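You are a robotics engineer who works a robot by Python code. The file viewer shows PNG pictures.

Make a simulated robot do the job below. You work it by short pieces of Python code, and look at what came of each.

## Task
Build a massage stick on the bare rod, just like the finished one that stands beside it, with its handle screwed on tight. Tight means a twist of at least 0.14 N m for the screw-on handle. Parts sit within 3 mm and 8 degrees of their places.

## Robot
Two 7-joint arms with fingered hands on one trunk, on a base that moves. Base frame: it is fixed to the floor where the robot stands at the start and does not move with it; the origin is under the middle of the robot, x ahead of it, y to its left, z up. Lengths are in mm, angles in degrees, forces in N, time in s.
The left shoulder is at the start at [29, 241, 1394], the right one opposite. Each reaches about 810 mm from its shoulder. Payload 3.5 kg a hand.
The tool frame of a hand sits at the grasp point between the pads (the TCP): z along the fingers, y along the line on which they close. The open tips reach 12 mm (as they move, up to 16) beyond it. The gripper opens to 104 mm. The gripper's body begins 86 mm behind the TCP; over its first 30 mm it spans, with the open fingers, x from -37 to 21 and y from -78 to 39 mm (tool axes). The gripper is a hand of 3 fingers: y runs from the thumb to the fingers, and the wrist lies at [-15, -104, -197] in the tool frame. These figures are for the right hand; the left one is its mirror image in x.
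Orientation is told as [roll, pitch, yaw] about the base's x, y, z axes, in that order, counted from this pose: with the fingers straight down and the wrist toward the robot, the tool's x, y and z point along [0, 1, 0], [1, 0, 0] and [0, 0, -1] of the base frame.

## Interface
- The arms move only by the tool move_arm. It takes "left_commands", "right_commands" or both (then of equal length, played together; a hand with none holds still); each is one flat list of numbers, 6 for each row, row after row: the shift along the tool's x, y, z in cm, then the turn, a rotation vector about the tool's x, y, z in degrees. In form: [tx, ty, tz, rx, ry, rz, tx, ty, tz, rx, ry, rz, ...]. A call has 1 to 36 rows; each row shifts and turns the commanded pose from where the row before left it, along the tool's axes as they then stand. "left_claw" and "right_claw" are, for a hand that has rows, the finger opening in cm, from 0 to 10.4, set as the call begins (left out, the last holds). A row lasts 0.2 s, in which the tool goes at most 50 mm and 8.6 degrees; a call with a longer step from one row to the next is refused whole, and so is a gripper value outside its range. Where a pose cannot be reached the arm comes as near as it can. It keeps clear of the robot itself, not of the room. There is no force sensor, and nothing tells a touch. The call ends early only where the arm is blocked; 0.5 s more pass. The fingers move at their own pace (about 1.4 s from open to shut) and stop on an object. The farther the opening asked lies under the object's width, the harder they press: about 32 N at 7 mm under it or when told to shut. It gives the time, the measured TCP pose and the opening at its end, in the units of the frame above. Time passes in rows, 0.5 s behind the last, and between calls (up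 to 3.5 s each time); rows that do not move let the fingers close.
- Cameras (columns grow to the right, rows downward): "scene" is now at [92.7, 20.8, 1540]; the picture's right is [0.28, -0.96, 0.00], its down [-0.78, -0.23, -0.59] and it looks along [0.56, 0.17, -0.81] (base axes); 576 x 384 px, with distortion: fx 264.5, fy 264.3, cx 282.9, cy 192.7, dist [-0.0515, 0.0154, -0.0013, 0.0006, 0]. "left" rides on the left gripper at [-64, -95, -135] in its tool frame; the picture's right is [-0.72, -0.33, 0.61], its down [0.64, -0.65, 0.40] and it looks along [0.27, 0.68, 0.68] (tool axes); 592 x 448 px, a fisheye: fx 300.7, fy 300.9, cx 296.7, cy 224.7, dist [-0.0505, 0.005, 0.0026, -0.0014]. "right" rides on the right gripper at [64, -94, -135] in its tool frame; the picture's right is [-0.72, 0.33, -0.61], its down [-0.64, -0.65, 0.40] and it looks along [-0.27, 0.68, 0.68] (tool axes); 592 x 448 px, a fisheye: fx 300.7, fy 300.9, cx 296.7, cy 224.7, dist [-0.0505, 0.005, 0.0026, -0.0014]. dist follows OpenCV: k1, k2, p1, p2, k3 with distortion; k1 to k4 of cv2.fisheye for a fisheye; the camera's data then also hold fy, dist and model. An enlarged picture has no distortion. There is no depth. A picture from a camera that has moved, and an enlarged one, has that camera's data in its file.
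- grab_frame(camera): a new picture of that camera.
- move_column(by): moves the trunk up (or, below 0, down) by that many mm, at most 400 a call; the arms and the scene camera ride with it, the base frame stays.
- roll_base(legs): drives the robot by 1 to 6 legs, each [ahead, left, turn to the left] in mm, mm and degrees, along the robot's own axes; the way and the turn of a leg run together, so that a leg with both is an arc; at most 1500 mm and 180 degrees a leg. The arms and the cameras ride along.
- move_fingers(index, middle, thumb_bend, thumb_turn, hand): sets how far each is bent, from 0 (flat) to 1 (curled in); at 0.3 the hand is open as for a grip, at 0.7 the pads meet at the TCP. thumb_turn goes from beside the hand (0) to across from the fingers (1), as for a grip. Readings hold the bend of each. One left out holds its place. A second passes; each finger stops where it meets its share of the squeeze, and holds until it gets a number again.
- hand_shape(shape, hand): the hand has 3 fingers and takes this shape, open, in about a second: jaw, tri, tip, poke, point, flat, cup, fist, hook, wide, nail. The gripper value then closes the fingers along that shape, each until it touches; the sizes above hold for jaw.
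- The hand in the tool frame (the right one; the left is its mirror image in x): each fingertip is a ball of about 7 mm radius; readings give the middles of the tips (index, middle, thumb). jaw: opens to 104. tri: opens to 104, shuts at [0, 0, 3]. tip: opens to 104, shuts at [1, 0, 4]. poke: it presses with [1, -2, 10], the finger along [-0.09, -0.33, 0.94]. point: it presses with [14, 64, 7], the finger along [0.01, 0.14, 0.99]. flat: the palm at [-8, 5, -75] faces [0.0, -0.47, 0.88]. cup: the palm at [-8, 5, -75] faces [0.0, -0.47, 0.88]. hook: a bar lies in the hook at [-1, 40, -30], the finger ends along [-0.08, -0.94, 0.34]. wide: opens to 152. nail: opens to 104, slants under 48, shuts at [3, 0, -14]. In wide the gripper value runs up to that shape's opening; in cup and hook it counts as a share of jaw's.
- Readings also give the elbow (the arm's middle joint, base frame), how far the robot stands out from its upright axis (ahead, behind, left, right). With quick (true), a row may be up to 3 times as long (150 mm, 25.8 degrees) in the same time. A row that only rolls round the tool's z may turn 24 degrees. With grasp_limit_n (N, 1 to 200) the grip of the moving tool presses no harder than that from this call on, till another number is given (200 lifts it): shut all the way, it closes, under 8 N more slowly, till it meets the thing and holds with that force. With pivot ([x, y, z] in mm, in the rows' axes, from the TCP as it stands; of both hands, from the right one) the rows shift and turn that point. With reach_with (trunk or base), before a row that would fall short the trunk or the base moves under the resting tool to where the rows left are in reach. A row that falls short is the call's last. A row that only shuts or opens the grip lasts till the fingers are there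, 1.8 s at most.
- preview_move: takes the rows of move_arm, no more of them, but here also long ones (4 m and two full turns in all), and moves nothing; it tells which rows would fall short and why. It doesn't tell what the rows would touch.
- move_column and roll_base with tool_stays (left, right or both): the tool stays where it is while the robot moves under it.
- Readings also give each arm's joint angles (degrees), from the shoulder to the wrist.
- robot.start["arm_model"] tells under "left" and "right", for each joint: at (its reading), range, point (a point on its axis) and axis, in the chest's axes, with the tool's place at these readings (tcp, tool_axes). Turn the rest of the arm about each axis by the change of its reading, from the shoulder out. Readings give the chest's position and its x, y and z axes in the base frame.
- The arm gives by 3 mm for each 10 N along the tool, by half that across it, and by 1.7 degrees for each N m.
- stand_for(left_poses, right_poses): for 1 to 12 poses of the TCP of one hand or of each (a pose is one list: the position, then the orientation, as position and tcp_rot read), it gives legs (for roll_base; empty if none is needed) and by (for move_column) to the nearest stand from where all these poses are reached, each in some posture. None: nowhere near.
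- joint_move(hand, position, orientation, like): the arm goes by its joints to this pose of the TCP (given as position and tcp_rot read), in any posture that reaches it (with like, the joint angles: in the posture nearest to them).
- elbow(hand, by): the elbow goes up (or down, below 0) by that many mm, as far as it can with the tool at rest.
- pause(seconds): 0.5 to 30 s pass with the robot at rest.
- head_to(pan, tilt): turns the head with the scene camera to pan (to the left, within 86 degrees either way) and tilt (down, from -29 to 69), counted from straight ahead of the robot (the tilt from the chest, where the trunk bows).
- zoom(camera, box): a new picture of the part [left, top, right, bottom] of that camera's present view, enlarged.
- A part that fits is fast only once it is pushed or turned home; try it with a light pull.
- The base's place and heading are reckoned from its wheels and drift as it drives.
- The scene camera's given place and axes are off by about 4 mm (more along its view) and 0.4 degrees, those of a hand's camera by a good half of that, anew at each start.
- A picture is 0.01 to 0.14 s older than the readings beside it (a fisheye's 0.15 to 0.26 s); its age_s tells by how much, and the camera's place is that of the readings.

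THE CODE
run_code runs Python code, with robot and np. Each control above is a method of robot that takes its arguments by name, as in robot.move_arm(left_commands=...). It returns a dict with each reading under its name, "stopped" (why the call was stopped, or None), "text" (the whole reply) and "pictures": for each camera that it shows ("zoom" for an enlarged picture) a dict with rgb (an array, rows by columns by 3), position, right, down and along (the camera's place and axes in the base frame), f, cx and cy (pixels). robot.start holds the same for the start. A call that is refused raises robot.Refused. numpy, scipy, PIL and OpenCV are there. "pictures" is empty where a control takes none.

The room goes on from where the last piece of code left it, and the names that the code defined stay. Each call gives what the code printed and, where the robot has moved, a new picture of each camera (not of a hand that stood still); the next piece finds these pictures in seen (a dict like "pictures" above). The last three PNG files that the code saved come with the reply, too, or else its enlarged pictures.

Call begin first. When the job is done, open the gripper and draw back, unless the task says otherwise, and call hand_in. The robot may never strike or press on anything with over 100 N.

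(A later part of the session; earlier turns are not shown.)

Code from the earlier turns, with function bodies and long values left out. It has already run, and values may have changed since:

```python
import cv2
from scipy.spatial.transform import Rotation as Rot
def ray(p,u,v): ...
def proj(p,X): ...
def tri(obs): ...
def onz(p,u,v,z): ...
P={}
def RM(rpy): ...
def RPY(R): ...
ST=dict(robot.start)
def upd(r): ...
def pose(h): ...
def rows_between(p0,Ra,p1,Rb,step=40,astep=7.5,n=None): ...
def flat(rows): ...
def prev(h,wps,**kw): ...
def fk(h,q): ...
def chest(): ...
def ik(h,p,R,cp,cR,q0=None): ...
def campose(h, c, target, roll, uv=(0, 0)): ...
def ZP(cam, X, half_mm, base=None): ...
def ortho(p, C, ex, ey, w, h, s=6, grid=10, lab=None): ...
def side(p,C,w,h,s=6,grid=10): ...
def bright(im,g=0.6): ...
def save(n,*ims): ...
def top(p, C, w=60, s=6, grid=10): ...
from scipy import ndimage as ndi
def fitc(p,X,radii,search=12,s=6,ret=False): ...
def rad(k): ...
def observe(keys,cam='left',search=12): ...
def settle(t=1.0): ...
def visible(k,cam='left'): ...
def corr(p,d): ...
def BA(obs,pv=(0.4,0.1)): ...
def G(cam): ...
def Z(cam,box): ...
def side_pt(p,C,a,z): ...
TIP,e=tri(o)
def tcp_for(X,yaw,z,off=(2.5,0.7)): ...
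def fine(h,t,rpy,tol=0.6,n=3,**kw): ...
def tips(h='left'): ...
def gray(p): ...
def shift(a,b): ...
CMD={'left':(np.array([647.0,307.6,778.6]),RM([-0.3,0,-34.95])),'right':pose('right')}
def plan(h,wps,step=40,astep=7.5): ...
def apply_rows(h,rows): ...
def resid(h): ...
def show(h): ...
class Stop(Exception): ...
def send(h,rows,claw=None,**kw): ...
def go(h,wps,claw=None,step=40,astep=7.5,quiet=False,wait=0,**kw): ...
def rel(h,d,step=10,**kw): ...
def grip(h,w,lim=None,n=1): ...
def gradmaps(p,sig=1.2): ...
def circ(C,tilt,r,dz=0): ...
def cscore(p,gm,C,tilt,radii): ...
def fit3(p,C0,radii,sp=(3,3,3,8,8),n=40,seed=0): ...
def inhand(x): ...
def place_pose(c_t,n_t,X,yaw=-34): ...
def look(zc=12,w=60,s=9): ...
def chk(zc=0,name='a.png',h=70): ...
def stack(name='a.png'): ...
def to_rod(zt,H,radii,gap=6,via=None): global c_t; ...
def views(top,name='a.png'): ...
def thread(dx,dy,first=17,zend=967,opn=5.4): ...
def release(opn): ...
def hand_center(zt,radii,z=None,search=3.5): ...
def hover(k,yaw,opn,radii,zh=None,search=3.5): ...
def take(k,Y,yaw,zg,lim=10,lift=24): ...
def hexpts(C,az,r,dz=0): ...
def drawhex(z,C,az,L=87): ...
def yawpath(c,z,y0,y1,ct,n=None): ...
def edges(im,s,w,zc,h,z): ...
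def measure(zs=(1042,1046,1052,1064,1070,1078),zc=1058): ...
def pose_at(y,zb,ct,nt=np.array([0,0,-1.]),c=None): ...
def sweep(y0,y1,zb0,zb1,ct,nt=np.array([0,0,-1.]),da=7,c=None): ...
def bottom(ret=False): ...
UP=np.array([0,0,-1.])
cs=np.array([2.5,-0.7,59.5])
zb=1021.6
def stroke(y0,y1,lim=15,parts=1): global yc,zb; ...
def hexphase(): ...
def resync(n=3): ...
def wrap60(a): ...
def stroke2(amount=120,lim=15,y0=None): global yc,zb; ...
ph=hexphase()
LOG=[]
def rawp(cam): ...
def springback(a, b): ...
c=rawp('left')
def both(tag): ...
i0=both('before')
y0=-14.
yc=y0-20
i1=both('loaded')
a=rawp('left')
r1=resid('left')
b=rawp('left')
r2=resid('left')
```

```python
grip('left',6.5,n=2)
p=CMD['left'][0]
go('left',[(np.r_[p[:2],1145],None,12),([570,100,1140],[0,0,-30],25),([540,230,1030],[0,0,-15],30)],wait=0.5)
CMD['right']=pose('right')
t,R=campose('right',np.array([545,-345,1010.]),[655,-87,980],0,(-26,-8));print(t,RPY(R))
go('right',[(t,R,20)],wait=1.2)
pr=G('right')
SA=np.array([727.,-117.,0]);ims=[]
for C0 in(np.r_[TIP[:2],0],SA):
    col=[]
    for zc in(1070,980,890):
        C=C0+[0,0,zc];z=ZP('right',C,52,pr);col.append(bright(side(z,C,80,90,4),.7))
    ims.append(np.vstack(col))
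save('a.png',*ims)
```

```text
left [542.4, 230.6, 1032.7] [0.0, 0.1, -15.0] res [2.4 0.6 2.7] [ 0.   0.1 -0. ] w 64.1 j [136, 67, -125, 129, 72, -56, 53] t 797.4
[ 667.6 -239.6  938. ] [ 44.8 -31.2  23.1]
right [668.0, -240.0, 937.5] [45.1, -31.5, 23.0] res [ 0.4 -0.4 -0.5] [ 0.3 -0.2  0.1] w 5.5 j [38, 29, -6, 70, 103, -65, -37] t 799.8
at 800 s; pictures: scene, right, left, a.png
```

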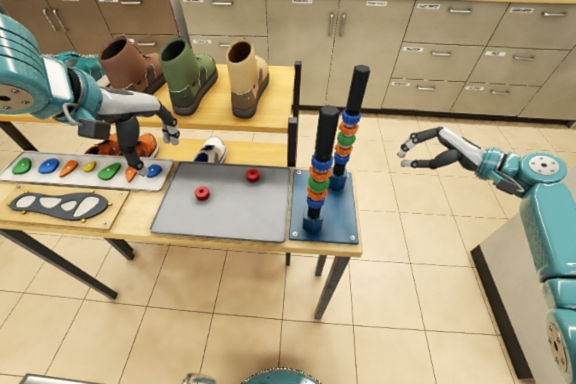

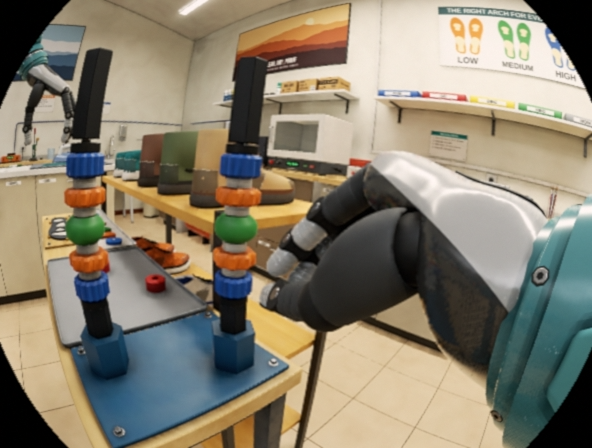

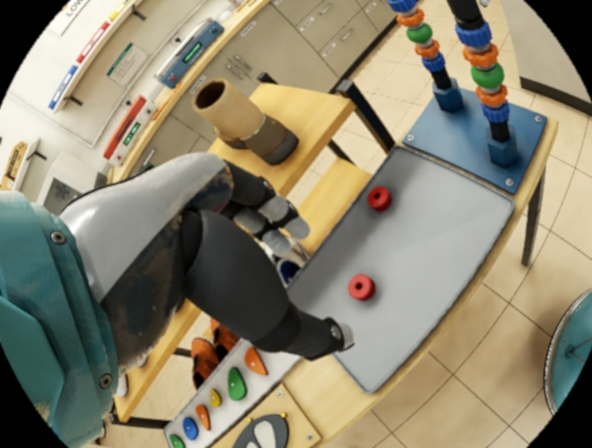

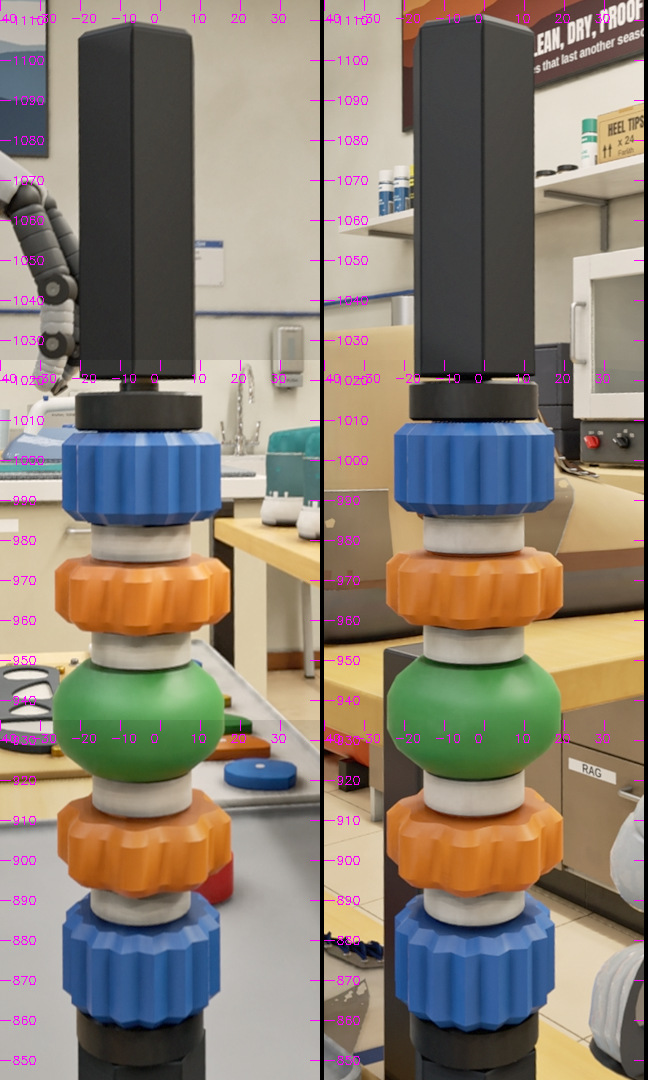

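```python
# sample axis from two cameras
zl=ZP('left',SA+[0,0,935],40);zr=ZP('right',SA+[0,0,935],40)
zl2=ZP('left',np.r_[TIP[:2],935],40);zr2=ZP('right',np.r_[TIP[:2],935],40)
def greenc(z):
    im=z['rgb'].astype(int);m=(im[...,1]>im[...,0]+18)&(im[...,1]>im[...,2]+18);l,n=ndi.label(m);k=np.argmax(np.bincount(l.ravel())[1:])+1
    y,x=ndi.center_of_mass(l==k);return z,x,y
gs=tri([greenc(zl),greenc(zr)]);gm=tri([greenc(zl2),greenc(zr2)]);print(gs,gm)
ims=[]
for g in(gm[0],gs[0]):
    col=[]
    for zc in(1105,1015,858):
        C=np.r_[g[:2],zc];z=ZP('right',C,30,pr);col.append(bright(side(z,C,50,30,11,5),.6))
    ims.append(np.vstack(col))
save('a.png',*ims)
```

```text
(array([ 666.4, -128.3,  905.9]), [55.6, 55.6]) (array([581.9, -49.5, 933.9]), [0.1, 0.1])
at 800 s; pictures: a.png
```

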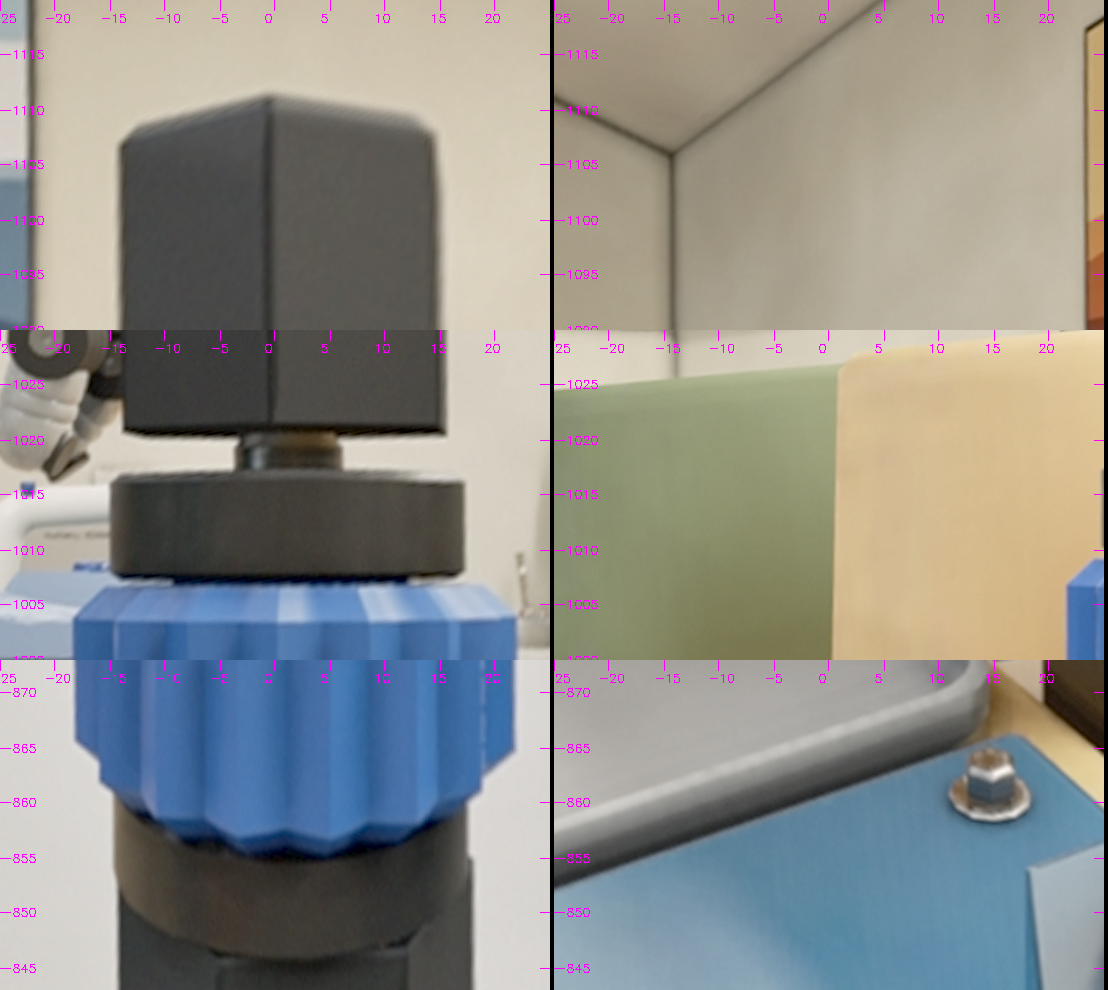

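```python
def greenc(z):
    im=z['rgb'].astype(int);m=(im[...,1]>im[...,0]+18)&(im[...,1]>im[...,2]+18);m=ndi.binary_opening(m,iterations=3);l,n=ndi.label(m)
    cs_=[(np.hypot(*(np.array(ndi.center_of_mass(l==k))-np.array(m.shape)/2)),k) for k in range(1,n+1) if (l==k).sum()>3000]
    y,x=ndi.center_of_mass(l==min(cs_)[1]);return z,x,y
gs=tri([greenc(zl),greenc(zr)]);print(gs)
ims=[]
S0=gs[0] if max(gs[1])<5 else SA
for g in(gm[0],S0):
    col=[]
    for zc in(1105,1015,858):
        C=np.r_[g[:2],zc];z=ZP('right',C,30,pr);col.append(bright(side(z,C,50,30,11,5),.6))
    ims.append(np.vstack(col))
save('a.png',*ims)
```

```text
(array([ 724.4, -114.8,  935.3]), [1.0, 1.0])
at 800 s; pictures: a.png
```

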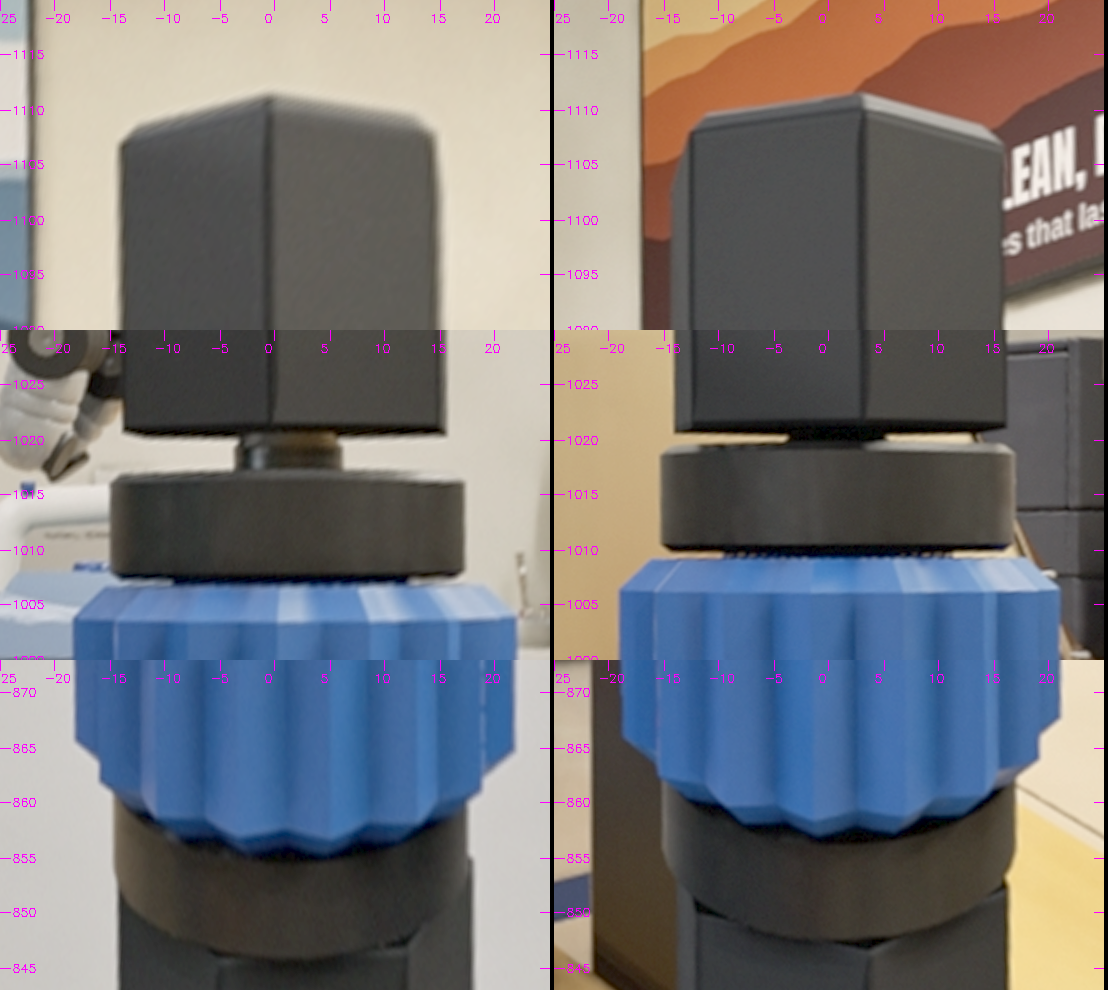

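```python
go('right',[([600,-320,960],None,25)],quiet=True)
grip('right',10.4,n=3);grip('left',10.4,n=3)
CMD['left']=pose('left')
go('left',[([520,290,1030],None,20)],wait=2.0);show('right')
p=G('left')
for k in('redA','redB'):
    z=ZP('left',P[k],40,p);print(k,P[k],fitc(z,P[k],[10.2,7.1],10))
a=Z('scene',[140,50,410,260]);b=Z('scene',[0,20,300,240]);save('a.png',a['rgb'],b['rgb'])
```

```text
left [520.6, 289.2, 1029.3] [0.0, 0.1, -15.0] res [ 0.6 -0.8 -0.7] [0. 0. 0.] w 97.9 j [132, 82, -119, 130, 75, -60, 38] t 816.2
right [600.4, -318.6, 959.0] [44.9, -31.4, 22.9] res [ 0.4  1.4 -1. ] [ 0.1 -0.2 -0.1] w 98.1 j [25, 39, 5, 80, 111, -71, -36] t 816.2
redA [654.7 245.6 786.6] [654.8 245.5 786.6]
redB [732.  118.2 786.7] [732.1 118.1 786.7]
at 817 s; pictures: scene, right, left, a.png
```

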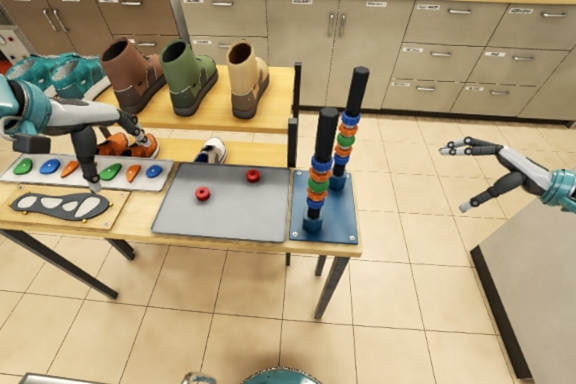

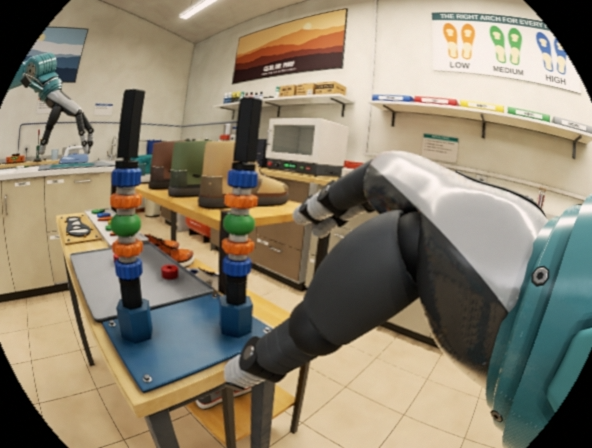

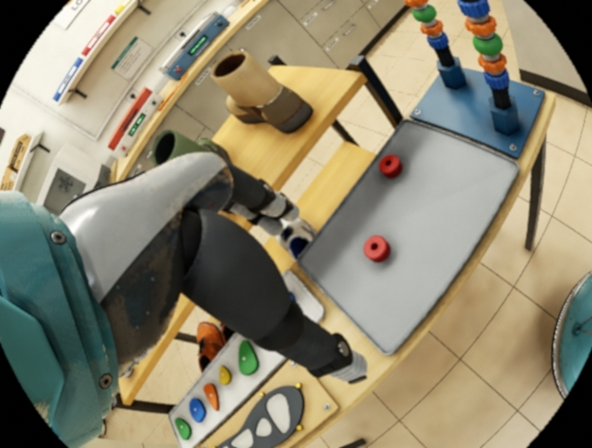

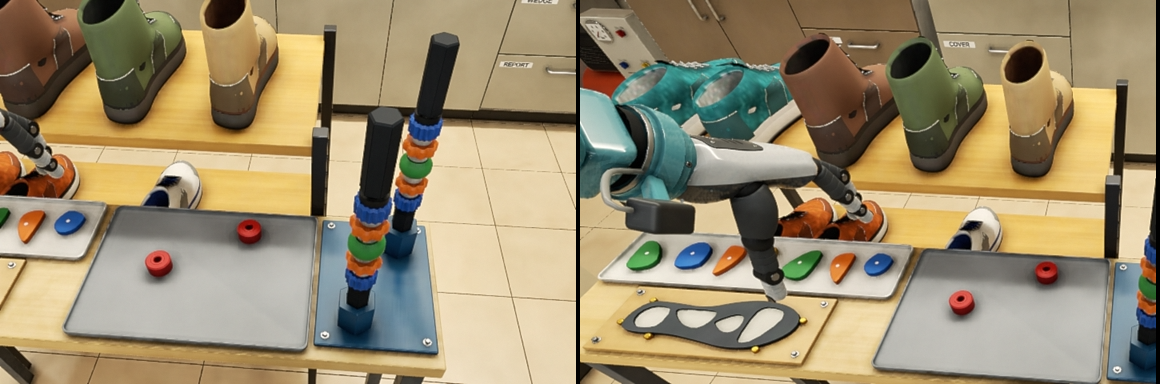

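Request:
hand_in()

```text
Handed in.
```

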